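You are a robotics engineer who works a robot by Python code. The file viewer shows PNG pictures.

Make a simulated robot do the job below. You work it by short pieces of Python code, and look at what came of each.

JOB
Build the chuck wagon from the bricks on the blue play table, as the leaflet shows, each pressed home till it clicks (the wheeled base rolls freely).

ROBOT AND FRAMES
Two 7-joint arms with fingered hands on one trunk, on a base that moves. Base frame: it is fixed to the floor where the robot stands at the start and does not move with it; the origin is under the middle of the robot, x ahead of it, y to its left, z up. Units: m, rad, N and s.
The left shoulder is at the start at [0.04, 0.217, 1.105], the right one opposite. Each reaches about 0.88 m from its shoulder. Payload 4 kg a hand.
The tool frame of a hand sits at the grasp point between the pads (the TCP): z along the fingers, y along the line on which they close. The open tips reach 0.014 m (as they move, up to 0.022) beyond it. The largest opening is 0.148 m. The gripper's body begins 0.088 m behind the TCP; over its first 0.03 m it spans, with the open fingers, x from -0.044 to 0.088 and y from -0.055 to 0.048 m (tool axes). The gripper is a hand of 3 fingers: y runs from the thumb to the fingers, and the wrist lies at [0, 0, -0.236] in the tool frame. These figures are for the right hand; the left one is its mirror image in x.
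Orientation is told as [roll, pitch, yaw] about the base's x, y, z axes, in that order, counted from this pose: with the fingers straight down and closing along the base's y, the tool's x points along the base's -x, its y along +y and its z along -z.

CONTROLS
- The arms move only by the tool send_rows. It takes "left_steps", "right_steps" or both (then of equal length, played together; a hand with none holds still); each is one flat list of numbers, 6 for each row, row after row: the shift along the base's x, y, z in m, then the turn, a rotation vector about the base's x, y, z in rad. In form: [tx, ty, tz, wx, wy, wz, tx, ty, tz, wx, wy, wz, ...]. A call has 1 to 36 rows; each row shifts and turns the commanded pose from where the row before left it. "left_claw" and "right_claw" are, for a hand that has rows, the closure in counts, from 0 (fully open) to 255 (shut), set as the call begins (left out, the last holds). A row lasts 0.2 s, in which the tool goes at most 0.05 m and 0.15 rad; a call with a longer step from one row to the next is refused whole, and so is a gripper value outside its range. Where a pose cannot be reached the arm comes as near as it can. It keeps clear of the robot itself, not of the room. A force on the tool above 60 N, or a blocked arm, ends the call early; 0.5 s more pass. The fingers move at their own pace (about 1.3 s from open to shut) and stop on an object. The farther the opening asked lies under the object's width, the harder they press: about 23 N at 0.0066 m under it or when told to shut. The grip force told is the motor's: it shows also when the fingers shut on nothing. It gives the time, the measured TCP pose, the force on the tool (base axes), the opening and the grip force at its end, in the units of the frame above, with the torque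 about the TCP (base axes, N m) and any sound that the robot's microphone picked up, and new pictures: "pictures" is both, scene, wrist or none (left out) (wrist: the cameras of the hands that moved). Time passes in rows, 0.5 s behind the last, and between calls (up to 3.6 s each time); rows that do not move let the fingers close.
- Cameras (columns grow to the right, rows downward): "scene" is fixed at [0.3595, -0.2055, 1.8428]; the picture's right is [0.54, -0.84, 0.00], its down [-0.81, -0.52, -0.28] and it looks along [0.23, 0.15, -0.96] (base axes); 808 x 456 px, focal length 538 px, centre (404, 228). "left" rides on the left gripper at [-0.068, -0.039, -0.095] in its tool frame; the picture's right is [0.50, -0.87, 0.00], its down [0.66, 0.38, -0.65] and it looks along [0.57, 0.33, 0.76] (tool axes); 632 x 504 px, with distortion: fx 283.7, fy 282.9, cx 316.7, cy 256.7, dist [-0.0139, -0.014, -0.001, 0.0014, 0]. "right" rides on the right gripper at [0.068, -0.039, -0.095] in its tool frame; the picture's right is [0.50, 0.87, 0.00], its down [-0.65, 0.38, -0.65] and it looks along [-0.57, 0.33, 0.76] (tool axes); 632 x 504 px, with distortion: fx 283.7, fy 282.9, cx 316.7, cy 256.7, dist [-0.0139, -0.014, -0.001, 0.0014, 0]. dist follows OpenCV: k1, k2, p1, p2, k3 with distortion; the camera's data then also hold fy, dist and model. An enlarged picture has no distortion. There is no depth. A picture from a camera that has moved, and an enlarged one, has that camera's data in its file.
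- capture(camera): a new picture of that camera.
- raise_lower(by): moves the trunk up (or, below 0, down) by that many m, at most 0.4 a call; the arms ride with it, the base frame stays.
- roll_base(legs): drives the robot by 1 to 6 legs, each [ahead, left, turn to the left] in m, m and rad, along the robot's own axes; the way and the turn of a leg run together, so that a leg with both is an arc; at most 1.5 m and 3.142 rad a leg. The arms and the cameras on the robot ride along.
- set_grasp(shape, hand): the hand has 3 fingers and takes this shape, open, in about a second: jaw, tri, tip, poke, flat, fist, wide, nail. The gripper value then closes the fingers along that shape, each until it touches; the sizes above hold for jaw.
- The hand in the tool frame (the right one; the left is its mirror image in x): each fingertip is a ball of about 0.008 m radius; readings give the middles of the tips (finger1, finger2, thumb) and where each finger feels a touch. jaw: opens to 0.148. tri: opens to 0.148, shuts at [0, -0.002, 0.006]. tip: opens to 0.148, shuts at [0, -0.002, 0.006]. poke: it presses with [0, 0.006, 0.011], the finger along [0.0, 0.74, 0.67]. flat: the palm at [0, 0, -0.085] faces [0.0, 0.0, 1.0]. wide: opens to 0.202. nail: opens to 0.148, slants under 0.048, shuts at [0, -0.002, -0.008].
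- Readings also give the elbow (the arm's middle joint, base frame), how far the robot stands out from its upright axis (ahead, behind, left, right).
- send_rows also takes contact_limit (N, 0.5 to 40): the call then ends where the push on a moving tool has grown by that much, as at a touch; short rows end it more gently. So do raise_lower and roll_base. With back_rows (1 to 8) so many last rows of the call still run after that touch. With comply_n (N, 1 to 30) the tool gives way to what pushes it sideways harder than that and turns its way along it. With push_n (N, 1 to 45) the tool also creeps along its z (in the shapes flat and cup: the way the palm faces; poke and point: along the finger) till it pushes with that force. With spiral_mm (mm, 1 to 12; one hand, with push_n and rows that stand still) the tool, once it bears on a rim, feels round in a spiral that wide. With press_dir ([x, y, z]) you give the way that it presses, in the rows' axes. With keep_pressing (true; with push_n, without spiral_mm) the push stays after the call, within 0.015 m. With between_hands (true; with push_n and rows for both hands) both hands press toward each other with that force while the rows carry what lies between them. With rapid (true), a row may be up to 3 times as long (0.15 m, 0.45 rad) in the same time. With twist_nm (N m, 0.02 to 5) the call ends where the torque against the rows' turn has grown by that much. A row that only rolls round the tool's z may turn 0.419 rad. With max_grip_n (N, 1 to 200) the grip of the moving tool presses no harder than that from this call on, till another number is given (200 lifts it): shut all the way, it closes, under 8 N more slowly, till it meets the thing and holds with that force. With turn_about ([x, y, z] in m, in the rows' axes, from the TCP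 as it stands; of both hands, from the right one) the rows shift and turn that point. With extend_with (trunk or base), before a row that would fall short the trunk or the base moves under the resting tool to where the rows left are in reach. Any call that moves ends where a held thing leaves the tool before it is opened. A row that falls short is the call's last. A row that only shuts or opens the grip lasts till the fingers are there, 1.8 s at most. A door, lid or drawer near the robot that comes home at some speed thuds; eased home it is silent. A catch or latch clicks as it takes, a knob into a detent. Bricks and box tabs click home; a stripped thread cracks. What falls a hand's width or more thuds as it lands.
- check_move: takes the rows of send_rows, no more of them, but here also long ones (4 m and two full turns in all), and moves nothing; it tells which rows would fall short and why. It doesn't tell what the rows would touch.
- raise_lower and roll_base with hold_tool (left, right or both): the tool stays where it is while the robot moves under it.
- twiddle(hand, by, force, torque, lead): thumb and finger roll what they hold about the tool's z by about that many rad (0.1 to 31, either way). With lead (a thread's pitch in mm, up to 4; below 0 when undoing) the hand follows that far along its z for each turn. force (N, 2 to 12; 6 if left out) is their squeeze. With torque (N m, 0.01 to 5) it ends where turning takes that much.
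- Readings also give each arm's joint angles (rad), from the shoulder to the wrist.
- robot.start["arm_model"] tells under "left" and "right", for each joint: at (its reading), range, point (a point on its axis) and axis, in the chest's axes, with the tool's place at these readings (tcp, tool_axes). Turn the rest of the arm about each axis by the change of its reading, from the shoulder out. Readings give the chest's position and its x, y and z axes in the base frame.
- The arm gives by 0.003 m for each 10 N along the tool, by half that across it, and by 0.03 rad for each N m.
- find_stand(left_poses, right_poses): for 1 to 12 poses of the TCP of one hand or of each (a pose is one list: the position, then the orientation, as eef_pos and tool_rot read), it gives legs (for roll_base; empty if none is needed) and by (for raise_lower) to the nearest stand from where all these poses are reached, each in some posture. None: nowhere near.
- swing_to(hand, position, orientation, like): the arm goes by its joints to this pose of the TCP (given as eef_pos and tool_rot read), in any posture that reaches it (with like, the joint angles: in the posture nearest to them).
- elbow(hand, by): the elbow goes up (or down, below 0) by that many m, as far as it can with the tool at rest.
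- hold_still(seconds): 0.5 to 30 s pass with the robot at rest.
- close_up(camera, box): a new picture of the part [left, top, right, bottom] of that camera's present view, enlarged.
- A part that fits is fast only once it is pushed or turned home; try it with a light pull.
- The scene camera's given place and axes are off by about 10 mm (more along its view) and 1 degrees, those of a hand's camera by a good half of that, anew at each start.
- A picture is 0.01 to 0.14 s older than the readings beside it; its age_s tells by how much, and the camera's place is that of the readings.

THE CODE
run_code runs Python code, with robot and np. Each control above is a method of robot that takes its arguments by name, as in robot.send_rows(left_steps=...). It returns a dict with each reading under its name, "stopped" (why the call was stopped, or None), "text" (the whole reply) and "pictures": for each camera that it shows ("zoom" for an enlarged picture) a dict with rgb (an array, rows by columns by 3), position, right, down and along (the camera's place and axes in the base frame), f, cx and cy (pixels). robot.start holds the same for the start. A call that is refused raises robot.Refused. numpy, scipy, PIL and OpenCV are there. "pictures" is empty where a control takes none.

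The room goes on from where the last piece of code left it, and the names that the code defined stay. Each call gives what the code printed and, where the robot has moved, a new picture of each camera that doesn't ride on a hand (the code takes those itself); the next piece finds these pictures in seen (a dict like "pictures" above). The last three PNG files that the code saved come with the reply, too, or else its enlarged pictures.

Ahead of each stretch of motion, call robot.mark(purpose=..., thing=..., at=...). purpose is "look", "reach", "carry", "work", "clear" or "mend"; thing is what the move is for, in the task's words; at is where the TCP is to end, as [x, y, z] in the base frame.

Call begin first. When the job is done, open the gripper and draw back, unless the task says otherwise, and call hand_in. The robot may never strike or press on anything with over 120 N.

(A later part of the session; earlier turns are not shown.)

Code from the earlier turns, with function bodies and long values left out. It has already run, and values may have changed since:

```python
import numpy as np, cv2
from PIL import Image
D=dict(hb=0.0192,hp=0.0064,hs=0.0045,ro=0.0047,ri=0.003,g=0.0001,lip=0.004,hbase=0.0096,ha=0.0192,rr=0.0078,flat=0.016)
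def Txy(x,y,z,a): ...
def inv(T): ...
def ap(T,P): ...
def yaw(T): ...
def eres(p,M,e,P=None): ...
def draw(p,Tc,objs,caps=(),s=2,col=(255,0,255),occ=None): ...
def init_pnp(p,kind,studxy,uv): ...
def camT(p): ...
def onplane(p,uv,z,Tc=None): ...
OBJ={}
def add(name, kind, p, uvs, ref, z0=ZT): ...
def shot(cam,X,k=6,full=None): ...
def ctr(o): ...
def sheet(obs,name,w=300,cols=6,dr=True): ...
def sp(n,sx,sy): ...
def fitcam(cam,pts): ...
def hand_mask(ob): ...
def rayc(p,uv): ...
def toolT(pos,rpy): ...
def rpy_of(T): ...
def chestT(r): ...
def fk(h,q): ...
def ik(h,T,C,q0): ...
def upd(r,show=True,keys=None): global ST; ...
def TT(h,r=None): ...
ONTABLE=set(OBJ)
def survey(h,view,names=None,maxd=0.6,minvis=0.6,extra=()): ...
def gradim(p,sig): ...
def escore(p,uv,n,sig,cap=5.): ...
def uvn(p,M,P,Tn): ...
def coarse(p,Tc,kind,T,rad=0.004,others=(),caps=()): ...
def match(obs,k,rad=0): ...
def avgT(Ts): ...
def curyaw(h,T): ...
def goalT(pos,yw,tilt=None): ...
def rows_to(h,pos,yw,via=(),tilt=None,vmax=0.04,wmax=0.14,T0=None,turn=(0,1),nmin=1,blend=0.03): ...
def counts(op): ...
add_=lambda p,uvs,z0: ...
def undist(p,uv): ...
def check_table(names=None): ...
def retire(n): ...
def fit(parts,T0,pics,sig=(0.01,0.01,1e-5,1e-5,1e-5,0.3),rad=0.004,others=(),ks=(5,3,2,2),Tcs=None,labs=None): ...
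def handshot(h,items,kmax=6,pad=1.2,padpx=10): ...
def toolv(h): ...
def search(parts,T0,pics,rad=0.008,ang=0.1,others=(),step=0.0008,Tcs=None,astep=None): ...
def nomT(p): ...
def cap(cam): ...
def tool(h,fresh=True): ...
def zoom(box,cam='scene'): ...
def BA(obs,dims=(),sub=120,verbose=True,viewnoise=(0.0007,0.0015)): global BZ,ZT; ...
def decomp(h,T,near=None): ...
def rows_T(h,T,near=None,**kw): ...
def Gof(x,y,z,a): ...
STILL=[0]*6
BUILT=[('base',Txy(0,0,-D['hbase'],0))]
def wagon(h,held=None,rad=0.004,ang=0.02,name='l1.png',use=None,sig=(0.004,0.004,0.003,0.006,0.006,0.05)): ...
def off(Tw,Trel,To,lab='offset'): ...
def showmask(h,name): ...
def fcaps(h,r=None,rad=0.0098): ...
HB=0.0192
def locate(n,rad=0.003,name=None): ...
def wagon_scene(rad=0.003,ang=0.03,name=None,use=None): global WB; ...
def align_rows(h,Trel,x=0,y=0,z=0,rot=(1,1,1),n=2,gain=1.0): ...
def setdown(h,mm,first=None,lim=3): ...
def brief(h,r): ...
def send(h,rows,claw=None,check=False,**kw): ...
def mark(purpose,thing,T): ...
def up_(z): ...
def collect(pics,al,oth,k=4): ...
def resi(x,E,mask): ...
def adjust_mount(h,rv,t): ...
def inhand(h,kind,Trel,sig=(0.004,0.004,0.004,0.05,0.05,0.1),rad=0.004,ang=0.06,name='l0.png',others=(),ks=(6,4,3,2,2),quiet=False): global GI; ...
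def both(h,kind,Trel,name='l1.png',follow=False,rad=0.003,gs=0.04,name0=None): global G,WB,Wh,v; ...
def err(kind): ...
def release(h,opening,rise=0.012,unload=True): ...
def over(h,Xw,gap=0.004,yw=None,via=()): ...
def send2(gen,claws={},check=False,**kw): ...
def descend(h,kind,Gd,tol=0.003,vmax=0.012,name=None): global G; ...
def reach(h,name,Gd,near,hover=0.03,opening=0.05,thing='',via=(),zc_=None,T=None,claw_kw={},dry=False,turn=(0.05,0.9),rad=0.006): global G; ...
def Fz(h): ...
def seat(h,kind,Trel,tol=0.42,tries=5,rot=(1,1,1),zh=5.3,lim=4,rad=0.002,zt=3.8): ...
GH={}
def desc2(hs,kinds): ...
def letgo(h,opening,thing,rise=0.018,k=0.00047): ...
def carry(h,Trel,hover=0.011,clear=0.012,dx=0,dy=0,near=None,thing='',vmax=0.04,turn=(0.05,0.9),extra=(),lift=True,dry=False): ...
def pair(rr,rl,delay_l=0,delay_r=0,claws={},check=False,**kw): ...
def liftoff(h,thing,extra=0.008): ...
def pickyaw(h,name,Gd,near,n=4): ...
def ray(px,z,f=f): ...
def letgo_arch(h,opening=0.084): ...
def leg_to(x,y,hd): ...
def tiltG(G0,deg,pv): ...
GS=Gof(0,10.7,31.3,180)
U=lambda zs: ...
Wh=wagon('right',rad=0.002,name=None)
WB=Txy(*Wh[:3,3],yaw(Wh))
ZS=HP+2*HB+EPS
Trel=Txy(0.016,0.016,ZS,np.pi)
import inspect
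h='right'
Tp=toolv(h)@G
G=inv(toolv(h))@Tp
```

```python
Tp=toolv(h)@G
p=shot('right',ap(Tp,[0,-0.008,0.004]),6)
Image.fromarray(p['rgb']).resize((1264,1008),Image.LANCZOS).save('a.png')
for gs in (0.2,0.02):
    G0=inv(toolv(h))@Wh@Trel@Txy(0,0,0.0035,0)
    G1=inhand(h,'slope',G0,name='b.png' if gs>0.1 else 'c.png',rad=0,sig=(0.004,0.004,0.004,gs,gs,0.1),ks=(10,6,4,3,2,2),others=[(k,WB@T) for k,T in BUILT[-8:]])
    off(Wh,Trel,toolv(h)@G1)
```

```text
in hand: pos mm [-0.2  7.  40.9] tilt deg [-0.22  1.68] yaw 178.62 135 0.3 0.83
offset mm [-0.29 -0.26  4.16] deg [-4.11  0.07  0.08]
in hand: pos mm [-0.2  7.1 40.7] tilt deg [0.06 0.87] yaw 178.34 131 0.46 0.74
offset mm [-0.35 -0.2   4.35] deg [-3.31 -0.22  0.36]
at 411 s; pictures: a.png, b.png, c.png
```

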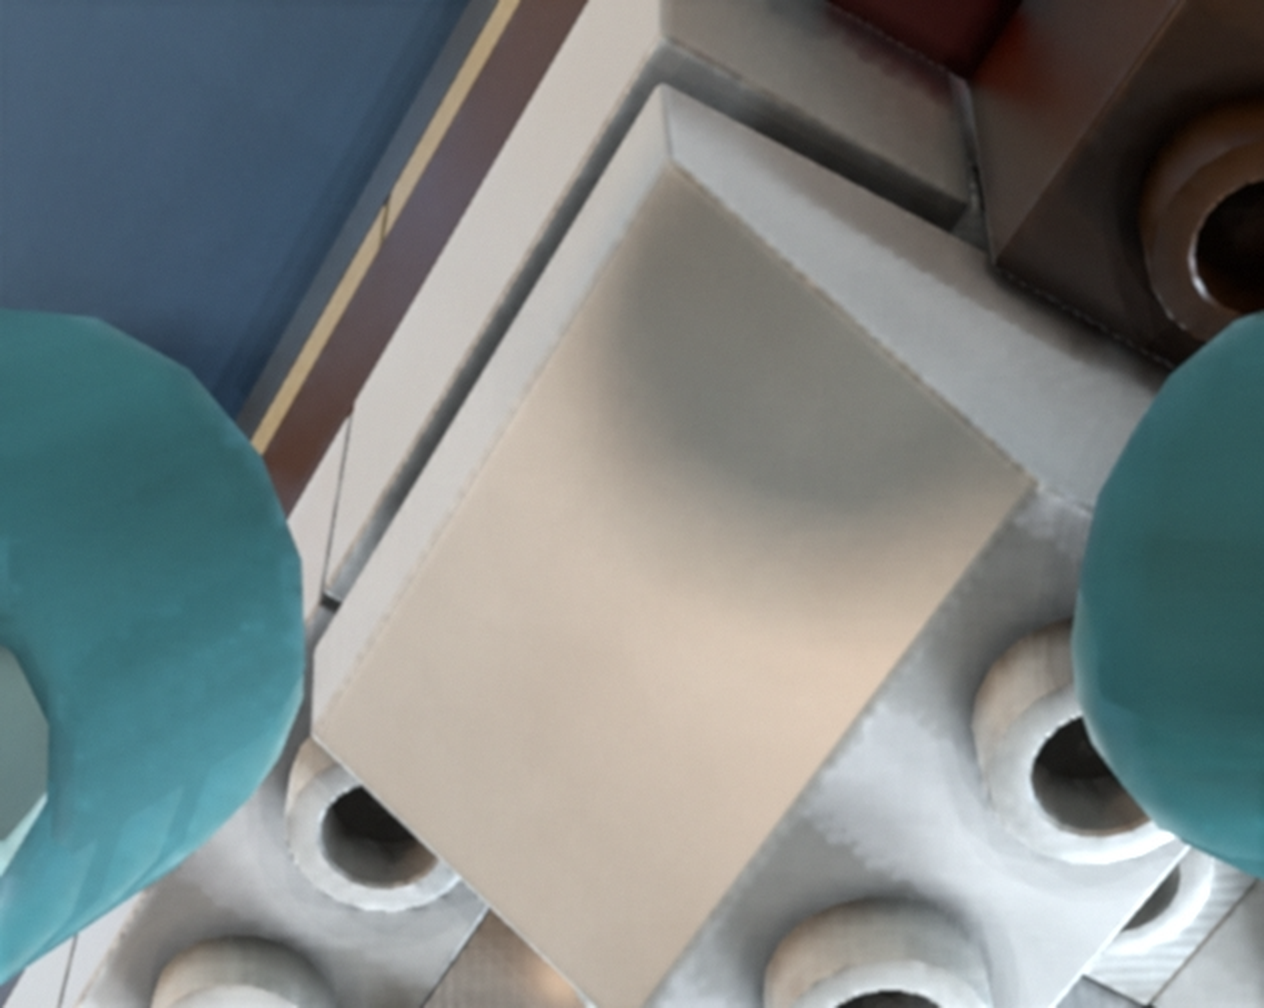

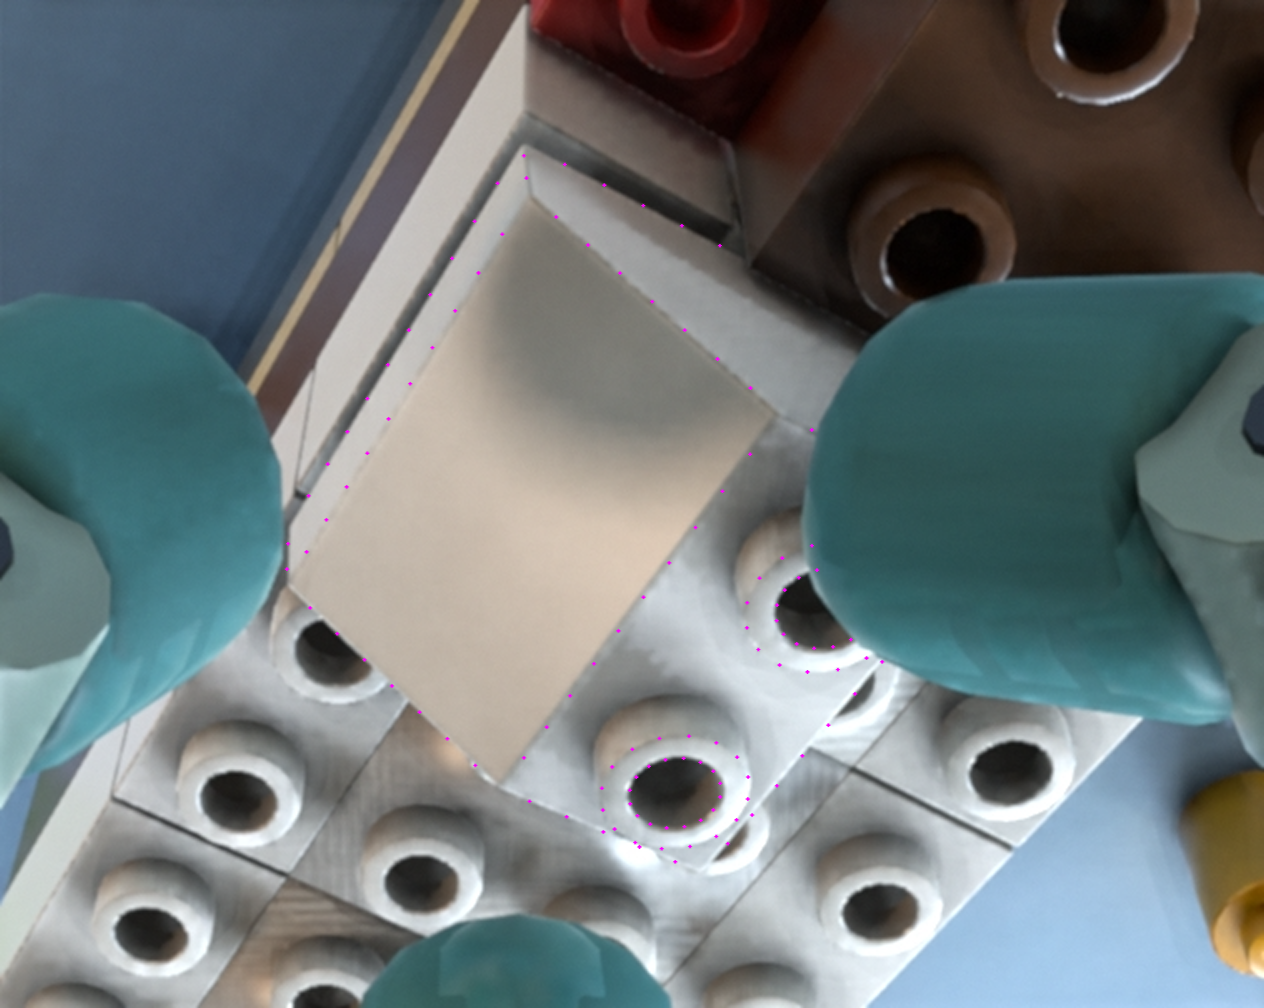

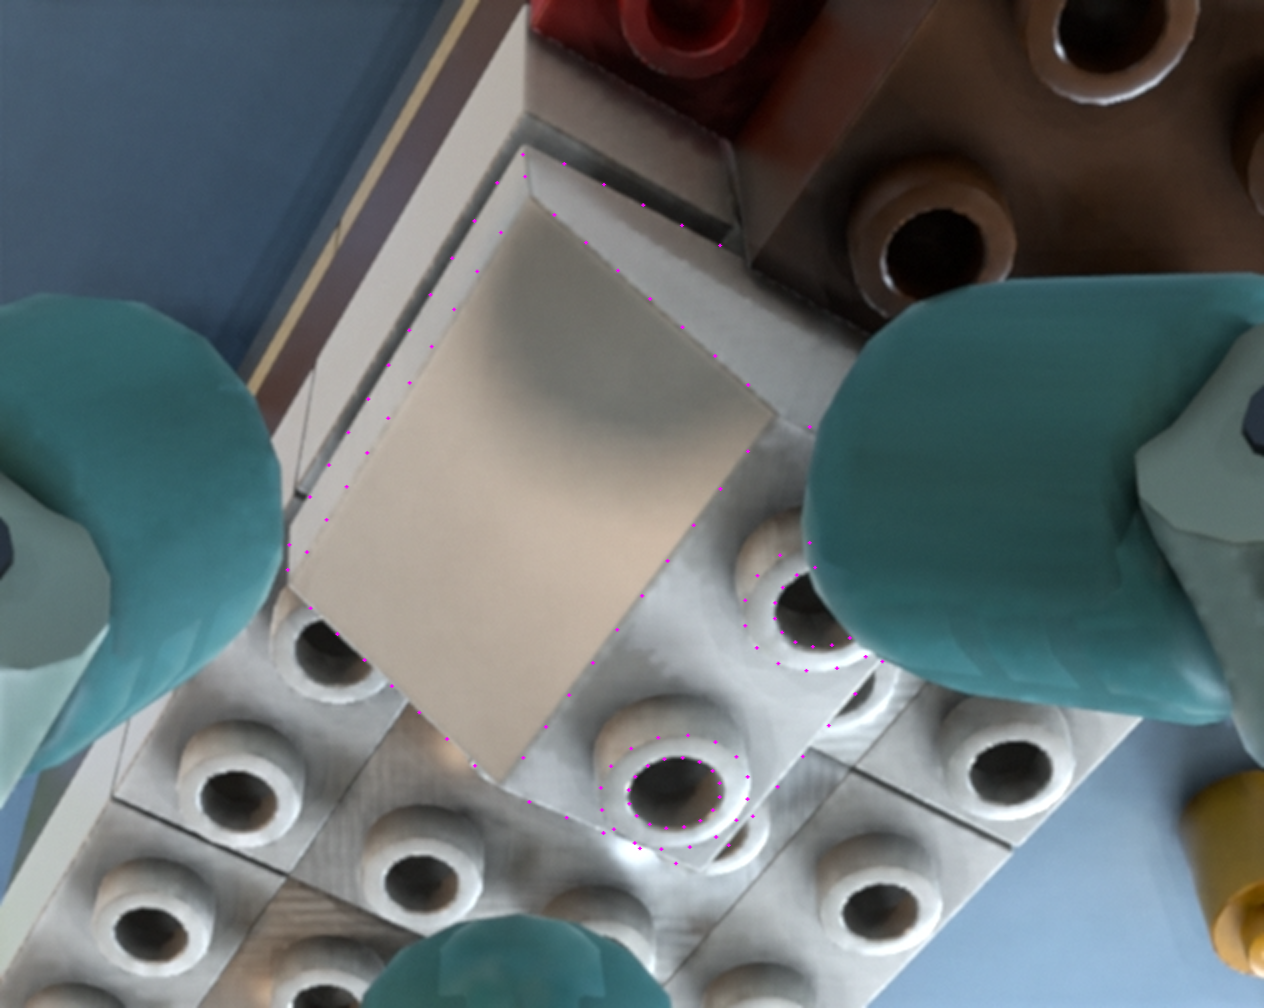

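```python
def press_slope(h,Trel,y=0.5,F=24,lean=1.2,gap=0.0035,zt=3.5,n=8):
    Xw=ap(Trel,[0,y/1000,HB+D['hs']+zt/1000])
    mark('work','white slope',ap(WB,Xw)+up_(0.011))
    over(h,Xw,gap=gap)
    u=(WB@Trel)[:3,1]*-lean/1000
    rows=[STILL]*2+[np.r_[u/3,0,0,0]]*3+[STILL]*(n-5)
    return send(h,rows,push_n=F)
r=press_slope(h,Trel,y=1.0)
print(r['text'][:600])
G=inv(toolv(h))@Wh@Trel@Txy(0,0,0.001,0)
both(h,'slope',Trel,rad=0.003,gs=0.08,name='l1.png',name0='l0.png')
```

```text
right t 413.0 pos [0.7047, -0.2011, 0.8425] rot [0.004, -0.001, 2.633] F [0.3, 0.8, 0.0] M [-0.03, 0.0, 0.03] open 0.0 grip 14.8
  tips [[7.7, 3.9, 5.8], [-6.0, 4.2, 6.9], [0.3, -6.5, 7.3]] q [1.566, 0.607, -1.653, 1.819, -2.159, 1.799, -0.176]  []
right t 415.3 pos [0.7066, -0.1978, 0.8318] rot [-0.003, 0.002, 2.634] F [2.5, 2.3, 22.4] M [-0.16, 0.13, 0.02] open 0.0 grip 15.0
  tips [[5.5, 3.1, 5.2], [-5.1, 3.2, 4.8], [-0.4, -6.0, 6.1]] q [1.543, 0.599, -1.658, 1.798, -2.173, 1.773, -0.176]  []
t: 415.3
left_eef_pos: [0.4811, 0.2466, 0.7625]
left_tool_rot: [0.004, 0.006, 0.182]
left_wrist_force: [0.2, 0.5, 0.1]
left_mean force: [-0.06, 0.31, -0.18]
left_ft_torque: [0.02, -0.01, -0.01]
left_opening: 0.0245
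left_gripper_force: 4.9
left_shape: jaw
left_fingertips: [[-0.0191, 0.0067, 0.0052], [0.0192, 0.0068, 0.0058], [-0.0003, -0.0141, 0.004]]
left_touch: [[-0.0156, 0.009, 0.0138], [0.0156, 0.0102, 0.0138], -]
left_joint angles: [1.583, 1.161, -1.984, 2.147, -2.22, 1.471, -1.023]
left_elbow: [0.277, 0.4077, 1.0953]
right_eef_pos: [0.7066, -0.1978, 0.8318]
right_tool_rot: [-0.003, 0.002,
in hand: pos mm [-0.   2.2 31.9] tilt deg [0.37 1.16] yaw 178.5 21 0.24 0.86
wagon moved (own axes) mm [-1.2324 -0.4439  0.5692] rot deg [ 0.056   0.2414 -0.0025] {'n': 1146, 'med': 0.42, 'inl': 0.89, 'sd': array([0.0398, 0.0394, 0.0639, 0.9686, 0.7505, 0.5785])}
offset mm [-1.41 -2.16  2.71] deg [-1.33  0.07  0.22]
at 417 s; pictures: scene, l0.png, l1.png
```

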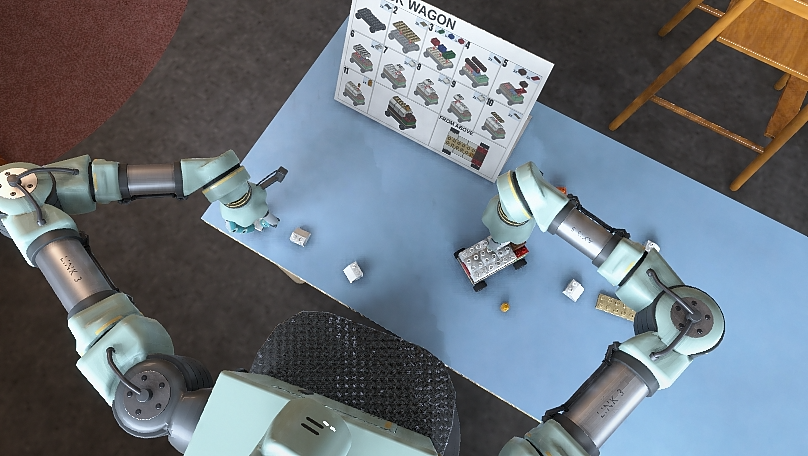

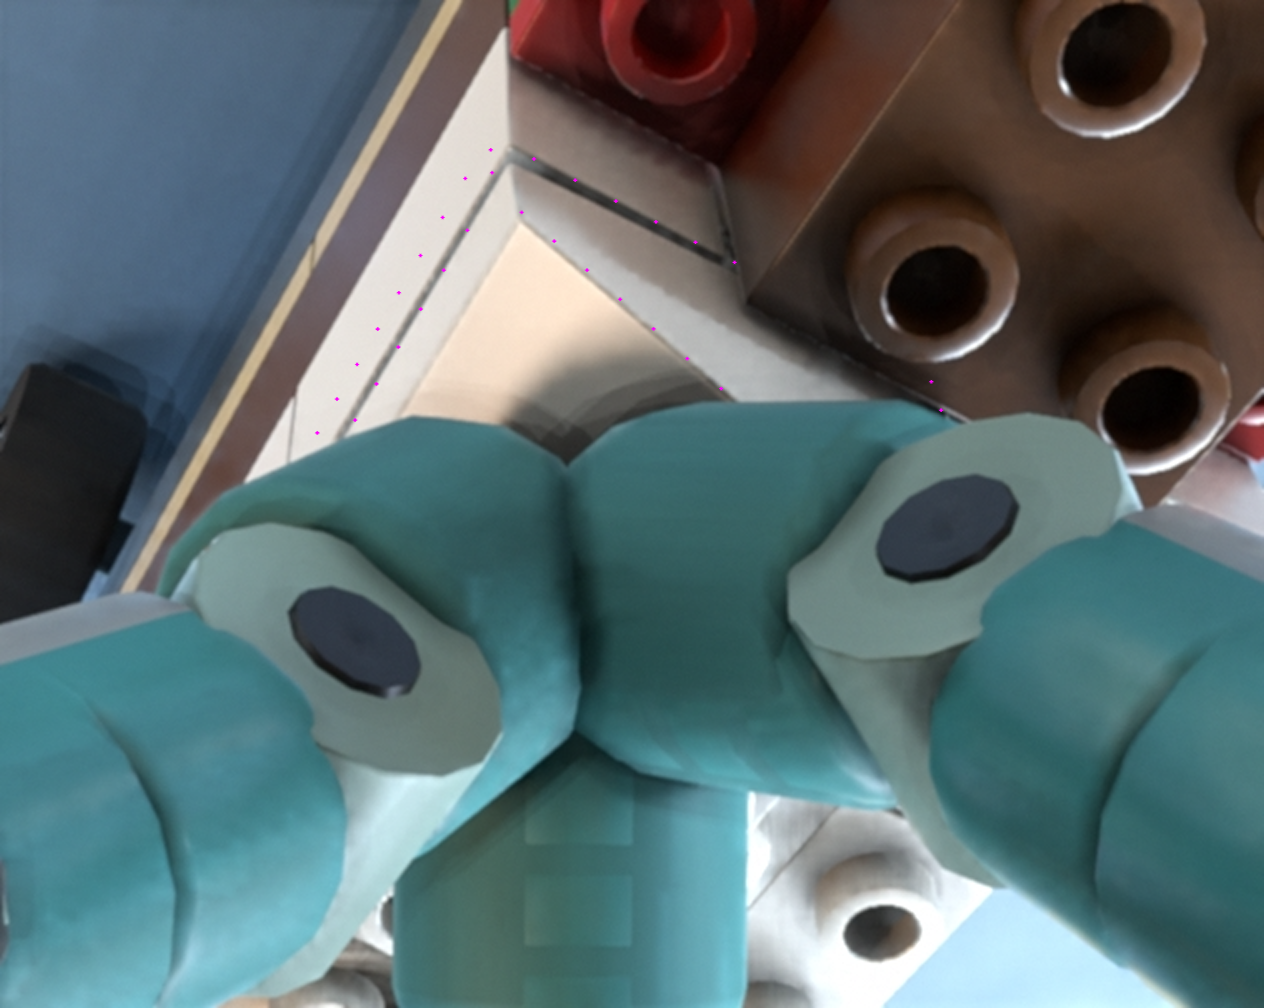

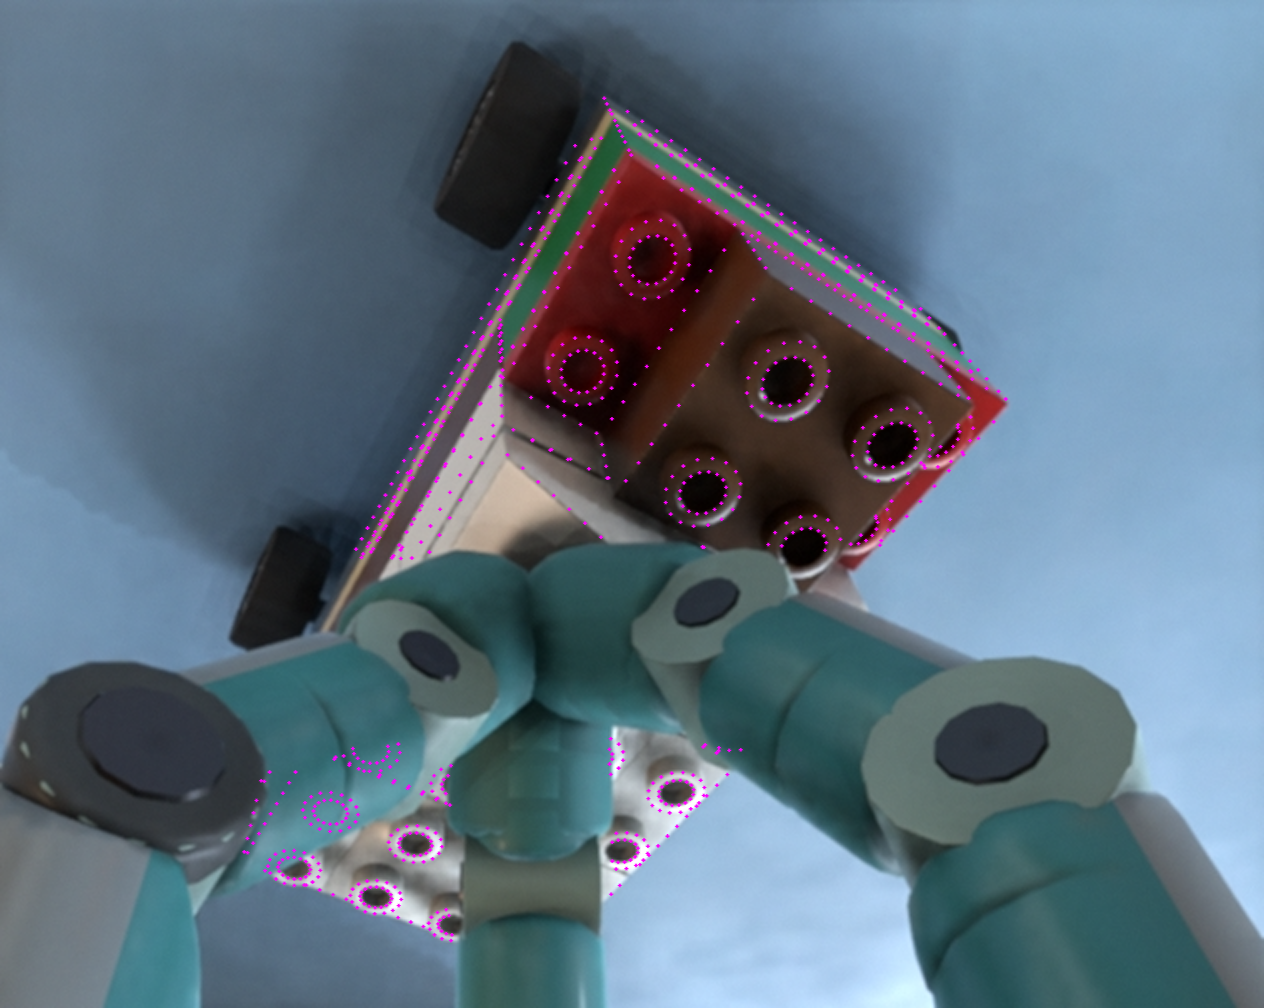

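```python
print(r['text'][600:])
if 'click' not in r['text']:
    u=(WB@Trel)[:3,1]*-0.0008
    r=send(h,[np.r_[u/2,0,0,0]]*2+[STILL]*2,push_n=31)
G=inv(toolv(h))@Wh@Trel
Wh=wagon(h,('slope',G),rad=0.002,name='l1.png')
p=shot('right',ap(Wh@Trel,[0,-0.008,0.004]),6)
Image.fromarray(p['rgb']).resize((1264,1008),Image.LANCZOS).save('a.png')
```

```text
2.634]
right_wrist_force: [2.5, 2.3, 22.4]
right_mean force: [1.08, 2.52, 21.6]
right_ft_torque: [-0.16, 0.13, 0.02]
right_opening: 0.0
right_gripper_force: 15.0
right_shape: jaw
right_fingertips: [[0.0055, 0.0031, 0.0052], [-0.0051, 0.0032, 0.0048], [-0.0004, -0.006, 0.0061]]
right_joint angles: [1.543, 0.599, -1.658, 1.798, -2.173, 1.773, -0.176]
right_elbow: [0.6337, -0.4731, 1.0984]
right joints allow a turn about the tool's z of: [3.665, -2.967]
trunk travel left (down, up): [-0.279, 0.227]
robot x, y, heading: [0.1986, -0.17, 0.233]
stands out: [0.596, 0.276, 0.616, 0.461]
chest position: [0.1986, -0.165, 1.1073]
chest axes: [[0.9727, 0.2319, -0.0023], [-0.2319, 0.9727, -0.0019], [0.0018, 0.0024, 1.0]]
right t 420.4 pos [0.7073, -0.1975, 0.8301] rot [-0.009, 0.006, 2.631] F [1.7, 3.7, 31.6] M [-0.13, 0.06, -0.02] open 0.0 grip 15.3
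  tips [[6.7, 0.9, 5.5], [-3.6, 3.5, 4.1], [-0.2, -6.3, 6.9]] q [1.536, 0.597, -1.656, 1.794, -2.178, 1.766, -0.173]  ['heard: click']
wagon moved (own axes) mm [ 0.9597 -0.5445 -0.2656] rot deg [ 0.0713  0.1783 -0.0617] {'n': 993, 'med': 0.43, 'inl': 0.88, 'sd': array([0.0451, 0.0443, 0.0722, 1.154 , 0.9241, 0.6322])}
at 423 s; pictures: scene, l1.png, a.png
```

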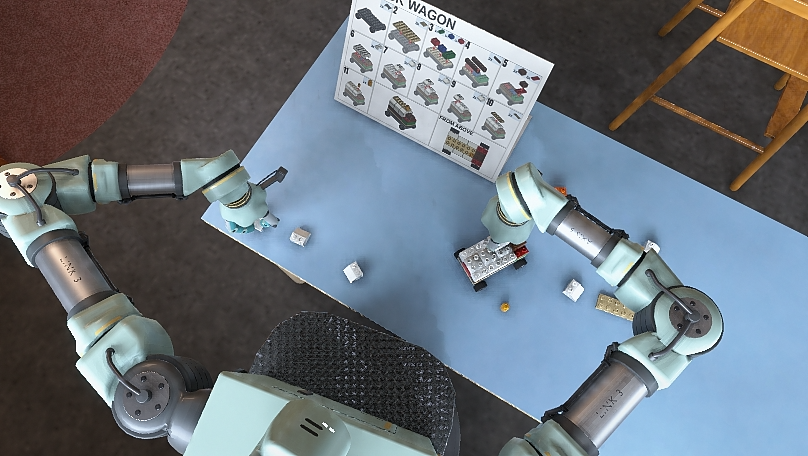

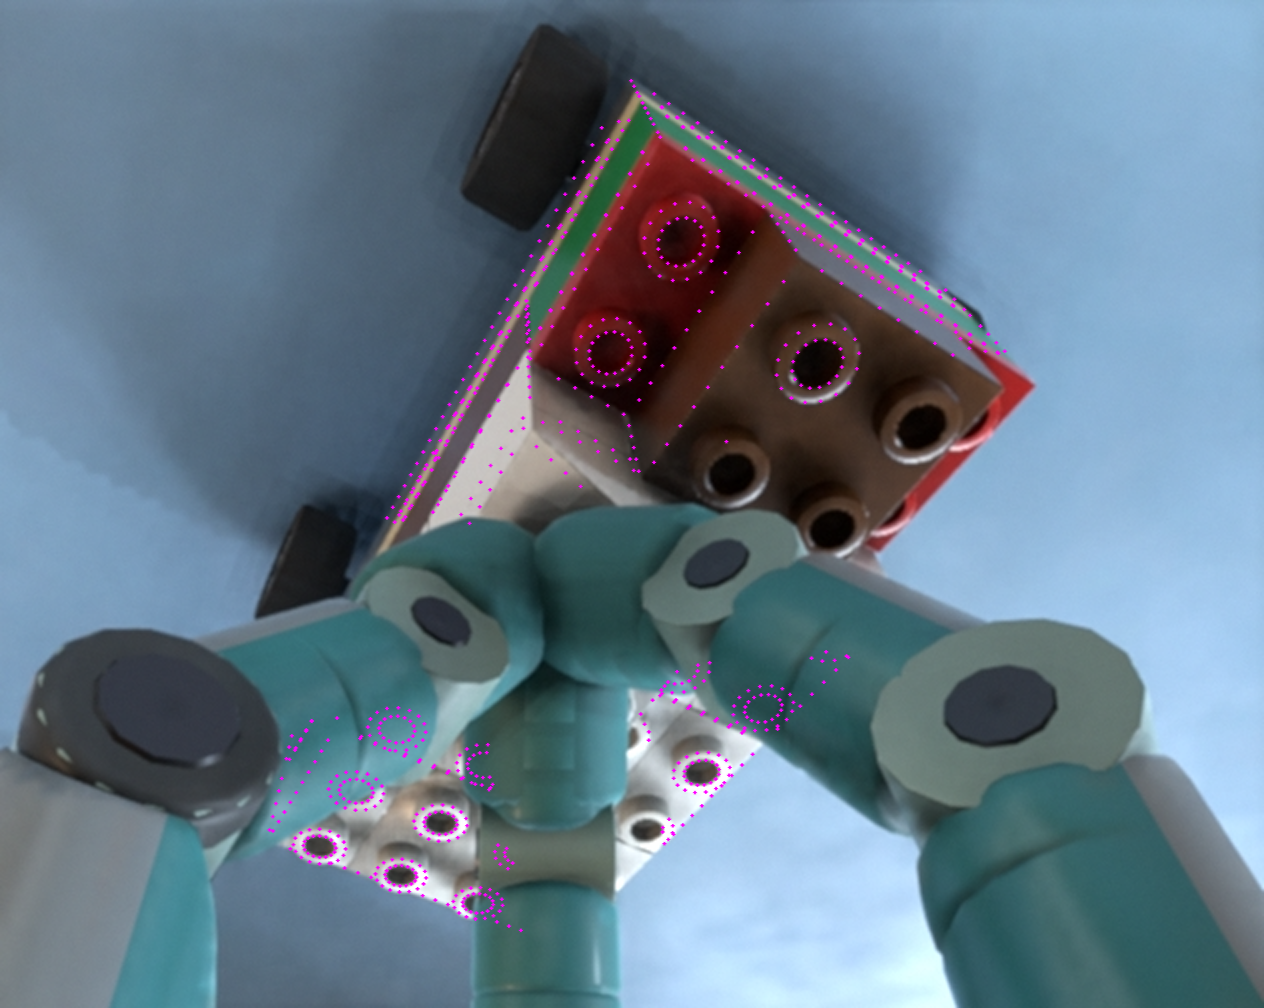

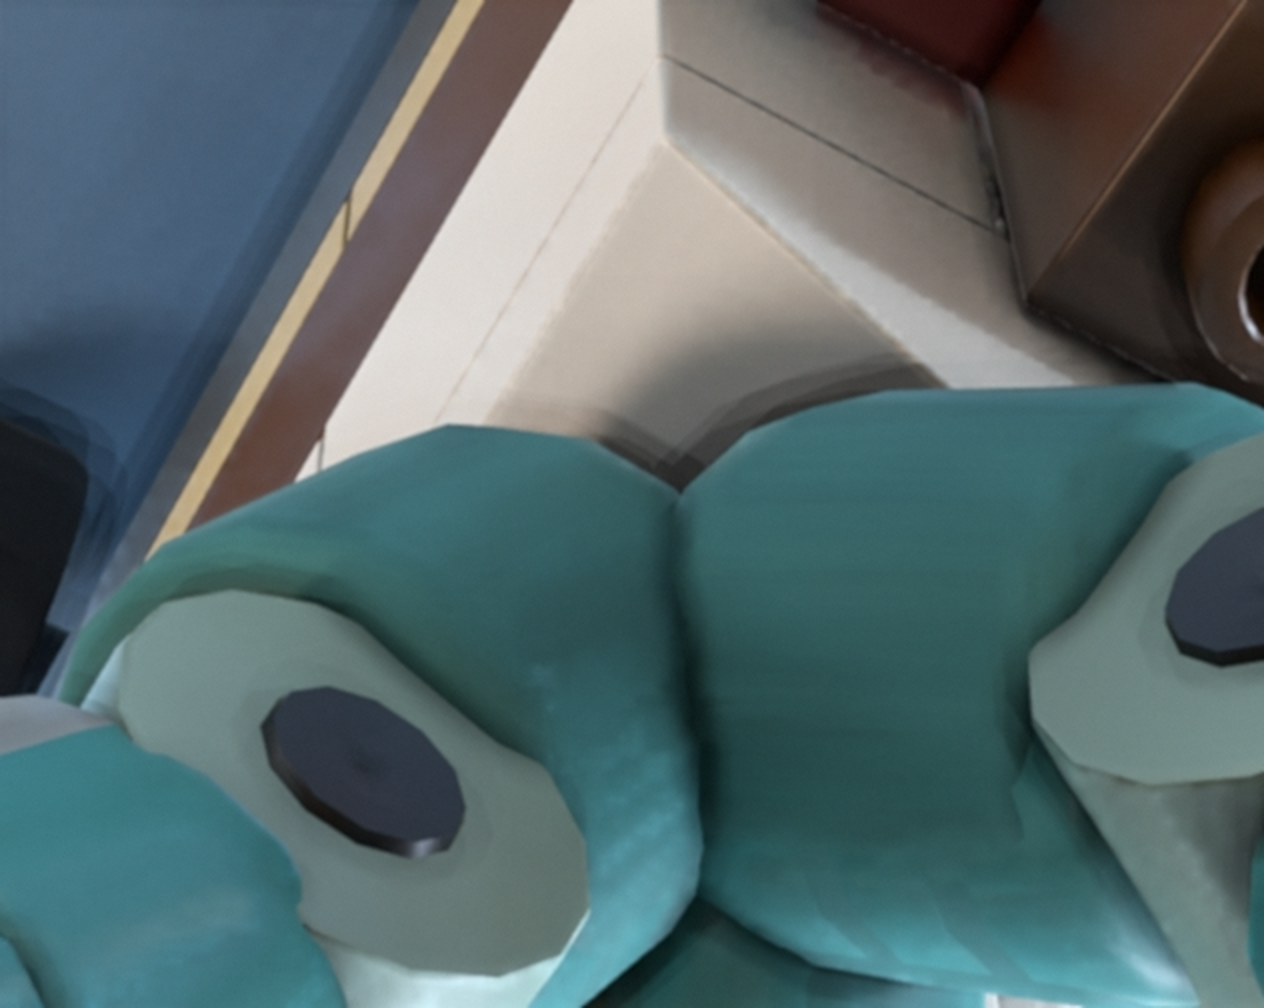

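```python
BUILT.append(('slope',Trel));ONTABLE.discard('s6')
liftoff('right','white slope',extra=0.010)
Wh=wagon('right',rad=0.004,name='l1.png');WB=Txy(*Wh[:3,3],yaw(Wh))
def reach_rows(h,name,Gd,near,hover=0.02,z=None,via=(),turn=(0.1,0.9)):
    Tg=OBJ[name]['T']@inv(Gd);Th=Tg.copy();Th[2,3]+=hover;T0=toolv(h)
    z=T0[2,3]+0.012 if z is None else z
    u=Th[:3,3]-T0[:3,3];u[2]=0;L=np.linalg.norm(u);u/=L
    vv=[np.r_[T0[:2,3]+0.02*u[:2],z],np.r_[T0[:2,3]+0.09*u[:2],z]]+list(via)+[np.r_[Th[:2,3]-min(0.03,L/4)*u[:2],Th[2,3]+0.02]]
    rows=rows_T(h,Th,near=np.radians(near),via=vv,turn=turn)
    print(h,'goal',decomp(h,Th,np.radians(near))[0],np.degrees(decomp(h,Th,np.radians(near))[1]),len(rows))
    return rows,Tg
rr,Tgr=reach_rows('right','s4',GS,6)
Trel=Txy(0.016,-0.016,ZS,0);G=GH['left']
cap('left');G=inhand('left','slope',G,rad=0.002,name='l0.png',sig=(0.004,0.004,0.004,0.08,0.08,0.1));GH['left']=G
rl=carry('left',Trel,hover=0.013,dy=-0.004,near=np.radians(-28),dry=True)
print(pair(rr,rl,delay_l=2,check=True))
```

```text
right t 424.8 pos [0.7056, -0.2006, 0.8406] rot [0.002, 0.001, 2.631] F [0.5, -0.4, -0.2] M [-0.01, 0.01, -0.05] open 0.0 grip 14.8
  tips [[6.1, 3.6, 5.8], [-4.5, 3.8, 5.6], [0.0, -5.1, 5.9]] q [1.562, 0.602, -1.656, 1.812, -2.162, 1.791, -0.173]  []
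wagon moved (own axes) mm [-4.0115 -0.5696  0.1016] rot deg [ 0.0083  0.2376 -0.2044] {'n': 1165, 'med': 0.41, 'inl': 0.87, 'sd': array([0.0415, 0.0411, 0.0732, 1.0117, 0.7592, 0.5884])}
right goal [ 0.8854 -0.4957  0.7701] 5.648675616781418 28
in hand: pos mm [ 0.1  6.  31.8] tilt deg [ 1.21 -1.53] yaw -178.05 109 0.38 0.79
goal (array([ 0.6807, -0.2362,  0.8425]), np.float64(-0.45567773050497207), array([-0.0147,  0.0307,  0.0003])) 20
rows 28 22 least distance 0.275
None
at 429 s; pictures: scene, l1.png, l0.png
```

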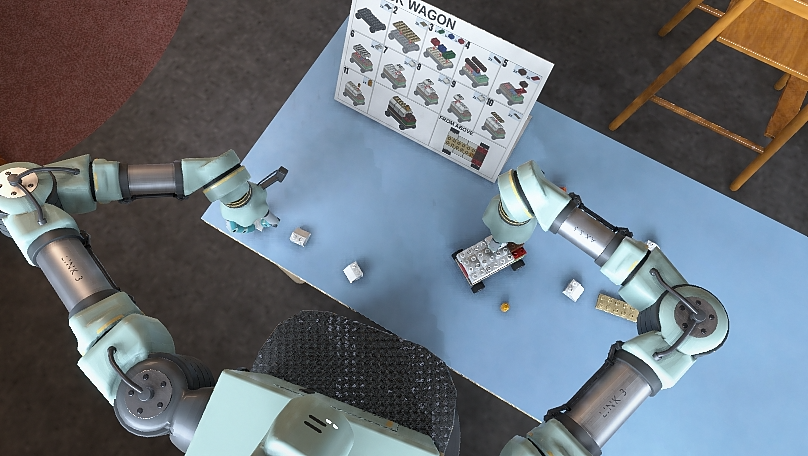

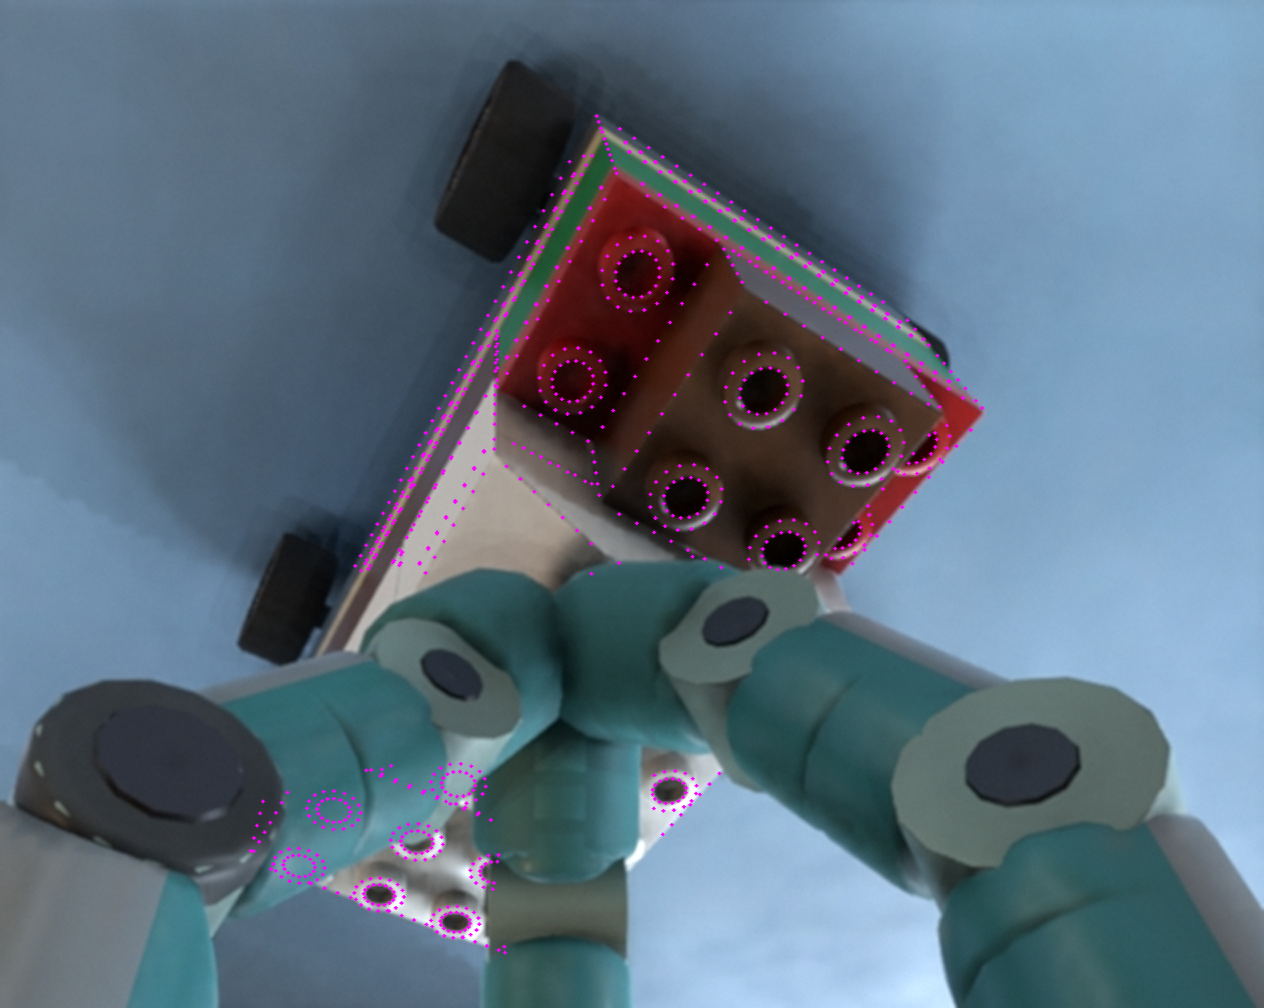

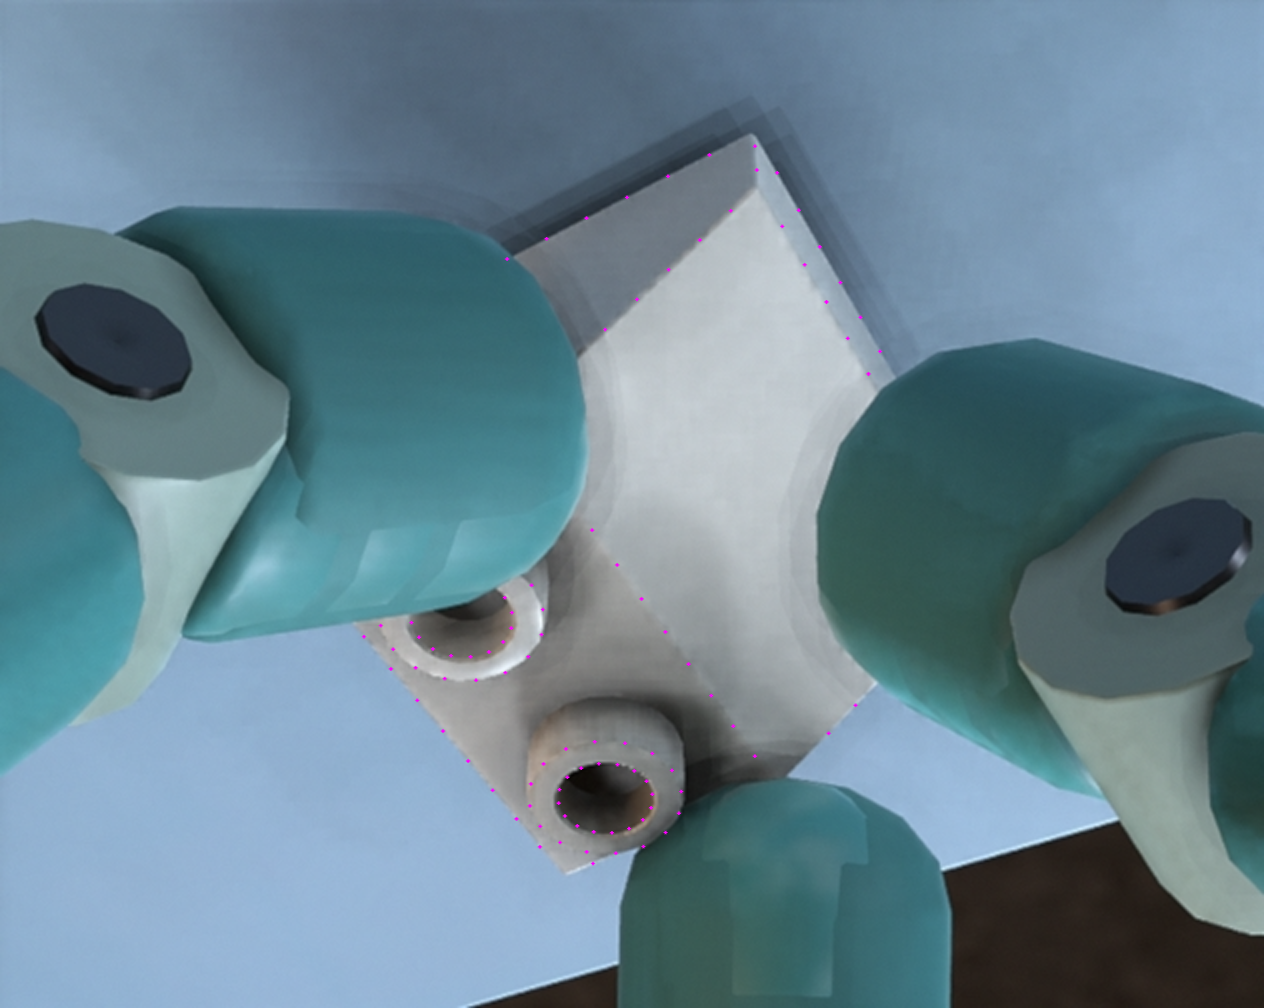

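```python
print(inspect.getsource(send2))
rl=carry('left',Trel,hover=0.013,dy=-0.004,near=np.radians(-28),dry=True)
c=robot.check_move(right_steps=[float(x) for x in rr.ravel()]);print(c['text'][:200])
c2=robot.check_move(left_steps=[float(x) for x in rl.ravel()]);print(c2['text'][:200])
assert 'every row is in reach' in c['text'] and 'every row is in reach' in c2['text']
mark('carry','white slope',WB@Trel@inv(G))
r=pair(rr,rl,delay_l=5,claws={'right':counts(0.040)})
h='left'
both(h,'slope',Trel,rad=0.005,gs=0.08,name='l1.png')
GH['left']=G
GH['right']=inhand('right','slope',inv(toolv('right'))@OBJ['s4']['T'],rad=0.006,ang=0.08,name='l0.png')
```

```text
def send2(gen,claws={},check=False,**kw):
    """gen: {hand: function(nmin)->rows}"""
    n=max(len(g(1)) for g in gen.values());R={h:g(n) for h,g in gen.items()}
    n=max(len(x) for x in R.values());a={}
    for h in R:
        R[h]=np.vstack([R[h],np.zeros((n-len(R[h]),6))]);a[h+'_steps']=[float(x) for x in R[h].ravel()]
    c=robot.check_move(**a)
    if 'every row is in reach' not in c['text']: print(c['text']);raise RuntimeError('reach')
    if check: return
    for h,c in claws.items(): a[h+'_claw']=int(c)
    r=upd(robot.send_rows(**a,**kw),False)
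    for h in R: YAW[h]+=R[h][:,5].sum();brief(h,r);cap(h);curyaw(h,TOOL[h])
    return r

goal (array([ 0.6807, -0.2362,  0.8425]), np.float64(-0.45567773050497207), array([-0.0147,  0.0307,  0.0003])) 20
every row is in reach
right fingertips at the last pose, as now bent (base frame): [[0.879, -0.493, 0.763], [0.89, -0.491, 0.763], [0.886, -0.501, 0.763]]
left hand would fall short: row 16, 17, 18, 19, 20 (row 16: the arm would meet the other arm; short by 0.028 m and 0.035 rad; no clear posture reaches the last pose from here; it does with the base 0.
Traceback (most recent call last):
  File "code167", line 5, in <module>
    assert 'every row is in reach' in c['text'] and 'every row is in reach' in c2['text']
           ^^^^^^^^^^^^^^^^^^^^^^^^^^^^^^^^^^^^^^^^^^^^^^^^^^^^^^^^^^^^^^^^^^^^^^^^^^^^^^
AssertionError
at 432 s; pictures: scene
```

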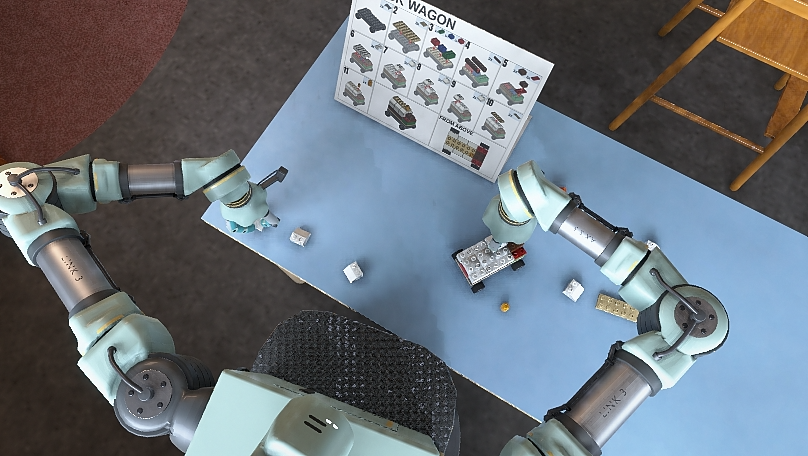

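```python
mark('carry','white slope',WB@Trel@inv(G))
r=pair(rr,rl,delay_l=5,claws={'right':counts(0.040)})
h='left'
both(h,'slope',Trel,rad=0.005,gs=0.08,name='l1.png')
GH['left']=G
GH['right']=inhand('right','slope',inv(toolv('right'))@OBJ['s4']['T'],rad=0.006,ang=0.08,name='l0.png')
```

```text
rows 28 25 least distance 0.312
right t 439.2 pos [0.885, -0.4938, 0.7698] rot [0.003, -0.001, 0.099] F [-1.3, 0.3, -0.1] M [0.0, 0.04, -0.04] open 0.0403 grip 0.1
  tips [[24.3, 14.1, 6.0], [-24.7, 14.4, 5.6], [0.6, -28.1, 5.2]] q [1.318, 0.78, -1.379, 0.806, -2.246, 1.745, 1.185]  []
left t 439.2 pos [0.6825, -0.238, 0.8418] rot [-0.026, 0.016, -0.456] F [-0.4, 0.0, -0.4] M [0.0, 0.01, 0.02] open 0.0245 grip 4.7
  tips [[-19.1, 6.7, 5.2], [19.2, 6.8, 5.8], [-0.3, -14.1, 4.0]] q [1.639, -0.278, -1.785, 1.147, -1.881, 1.651, -1.361]  ['left_touch: [[-0.0156, 0.0089, 0.0147], [0.0153, 0.0099, 0.0147], -]']
in hand: pos mm [-1.5  4.9 29.8] tilt deg [ 2.24 -1.49] yaw -177.4 108 0.41 0.75
wagon moved (own axes) mm [-1.1653  1.3501 -1.0917] rot deg [-0.013   0.0411 -0.0108] {'n': 1156, 'med': 0.26, 'inl': 0.9, 'sd': array([0.0353, 0.0415, 0.0567, 0.8487, 0.8036, 0.5395])}
offset mm [ 4.23 -6.42 15.17] deg [-0.01 -1.33 -0.59]
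in hand: pos mm [-1.1 10.7 49.5] tilt deg [0.   0.21] yaw 179.83 127 0.2 0.88
at 443 s; pictures: scene, l1.png, l0.png
```

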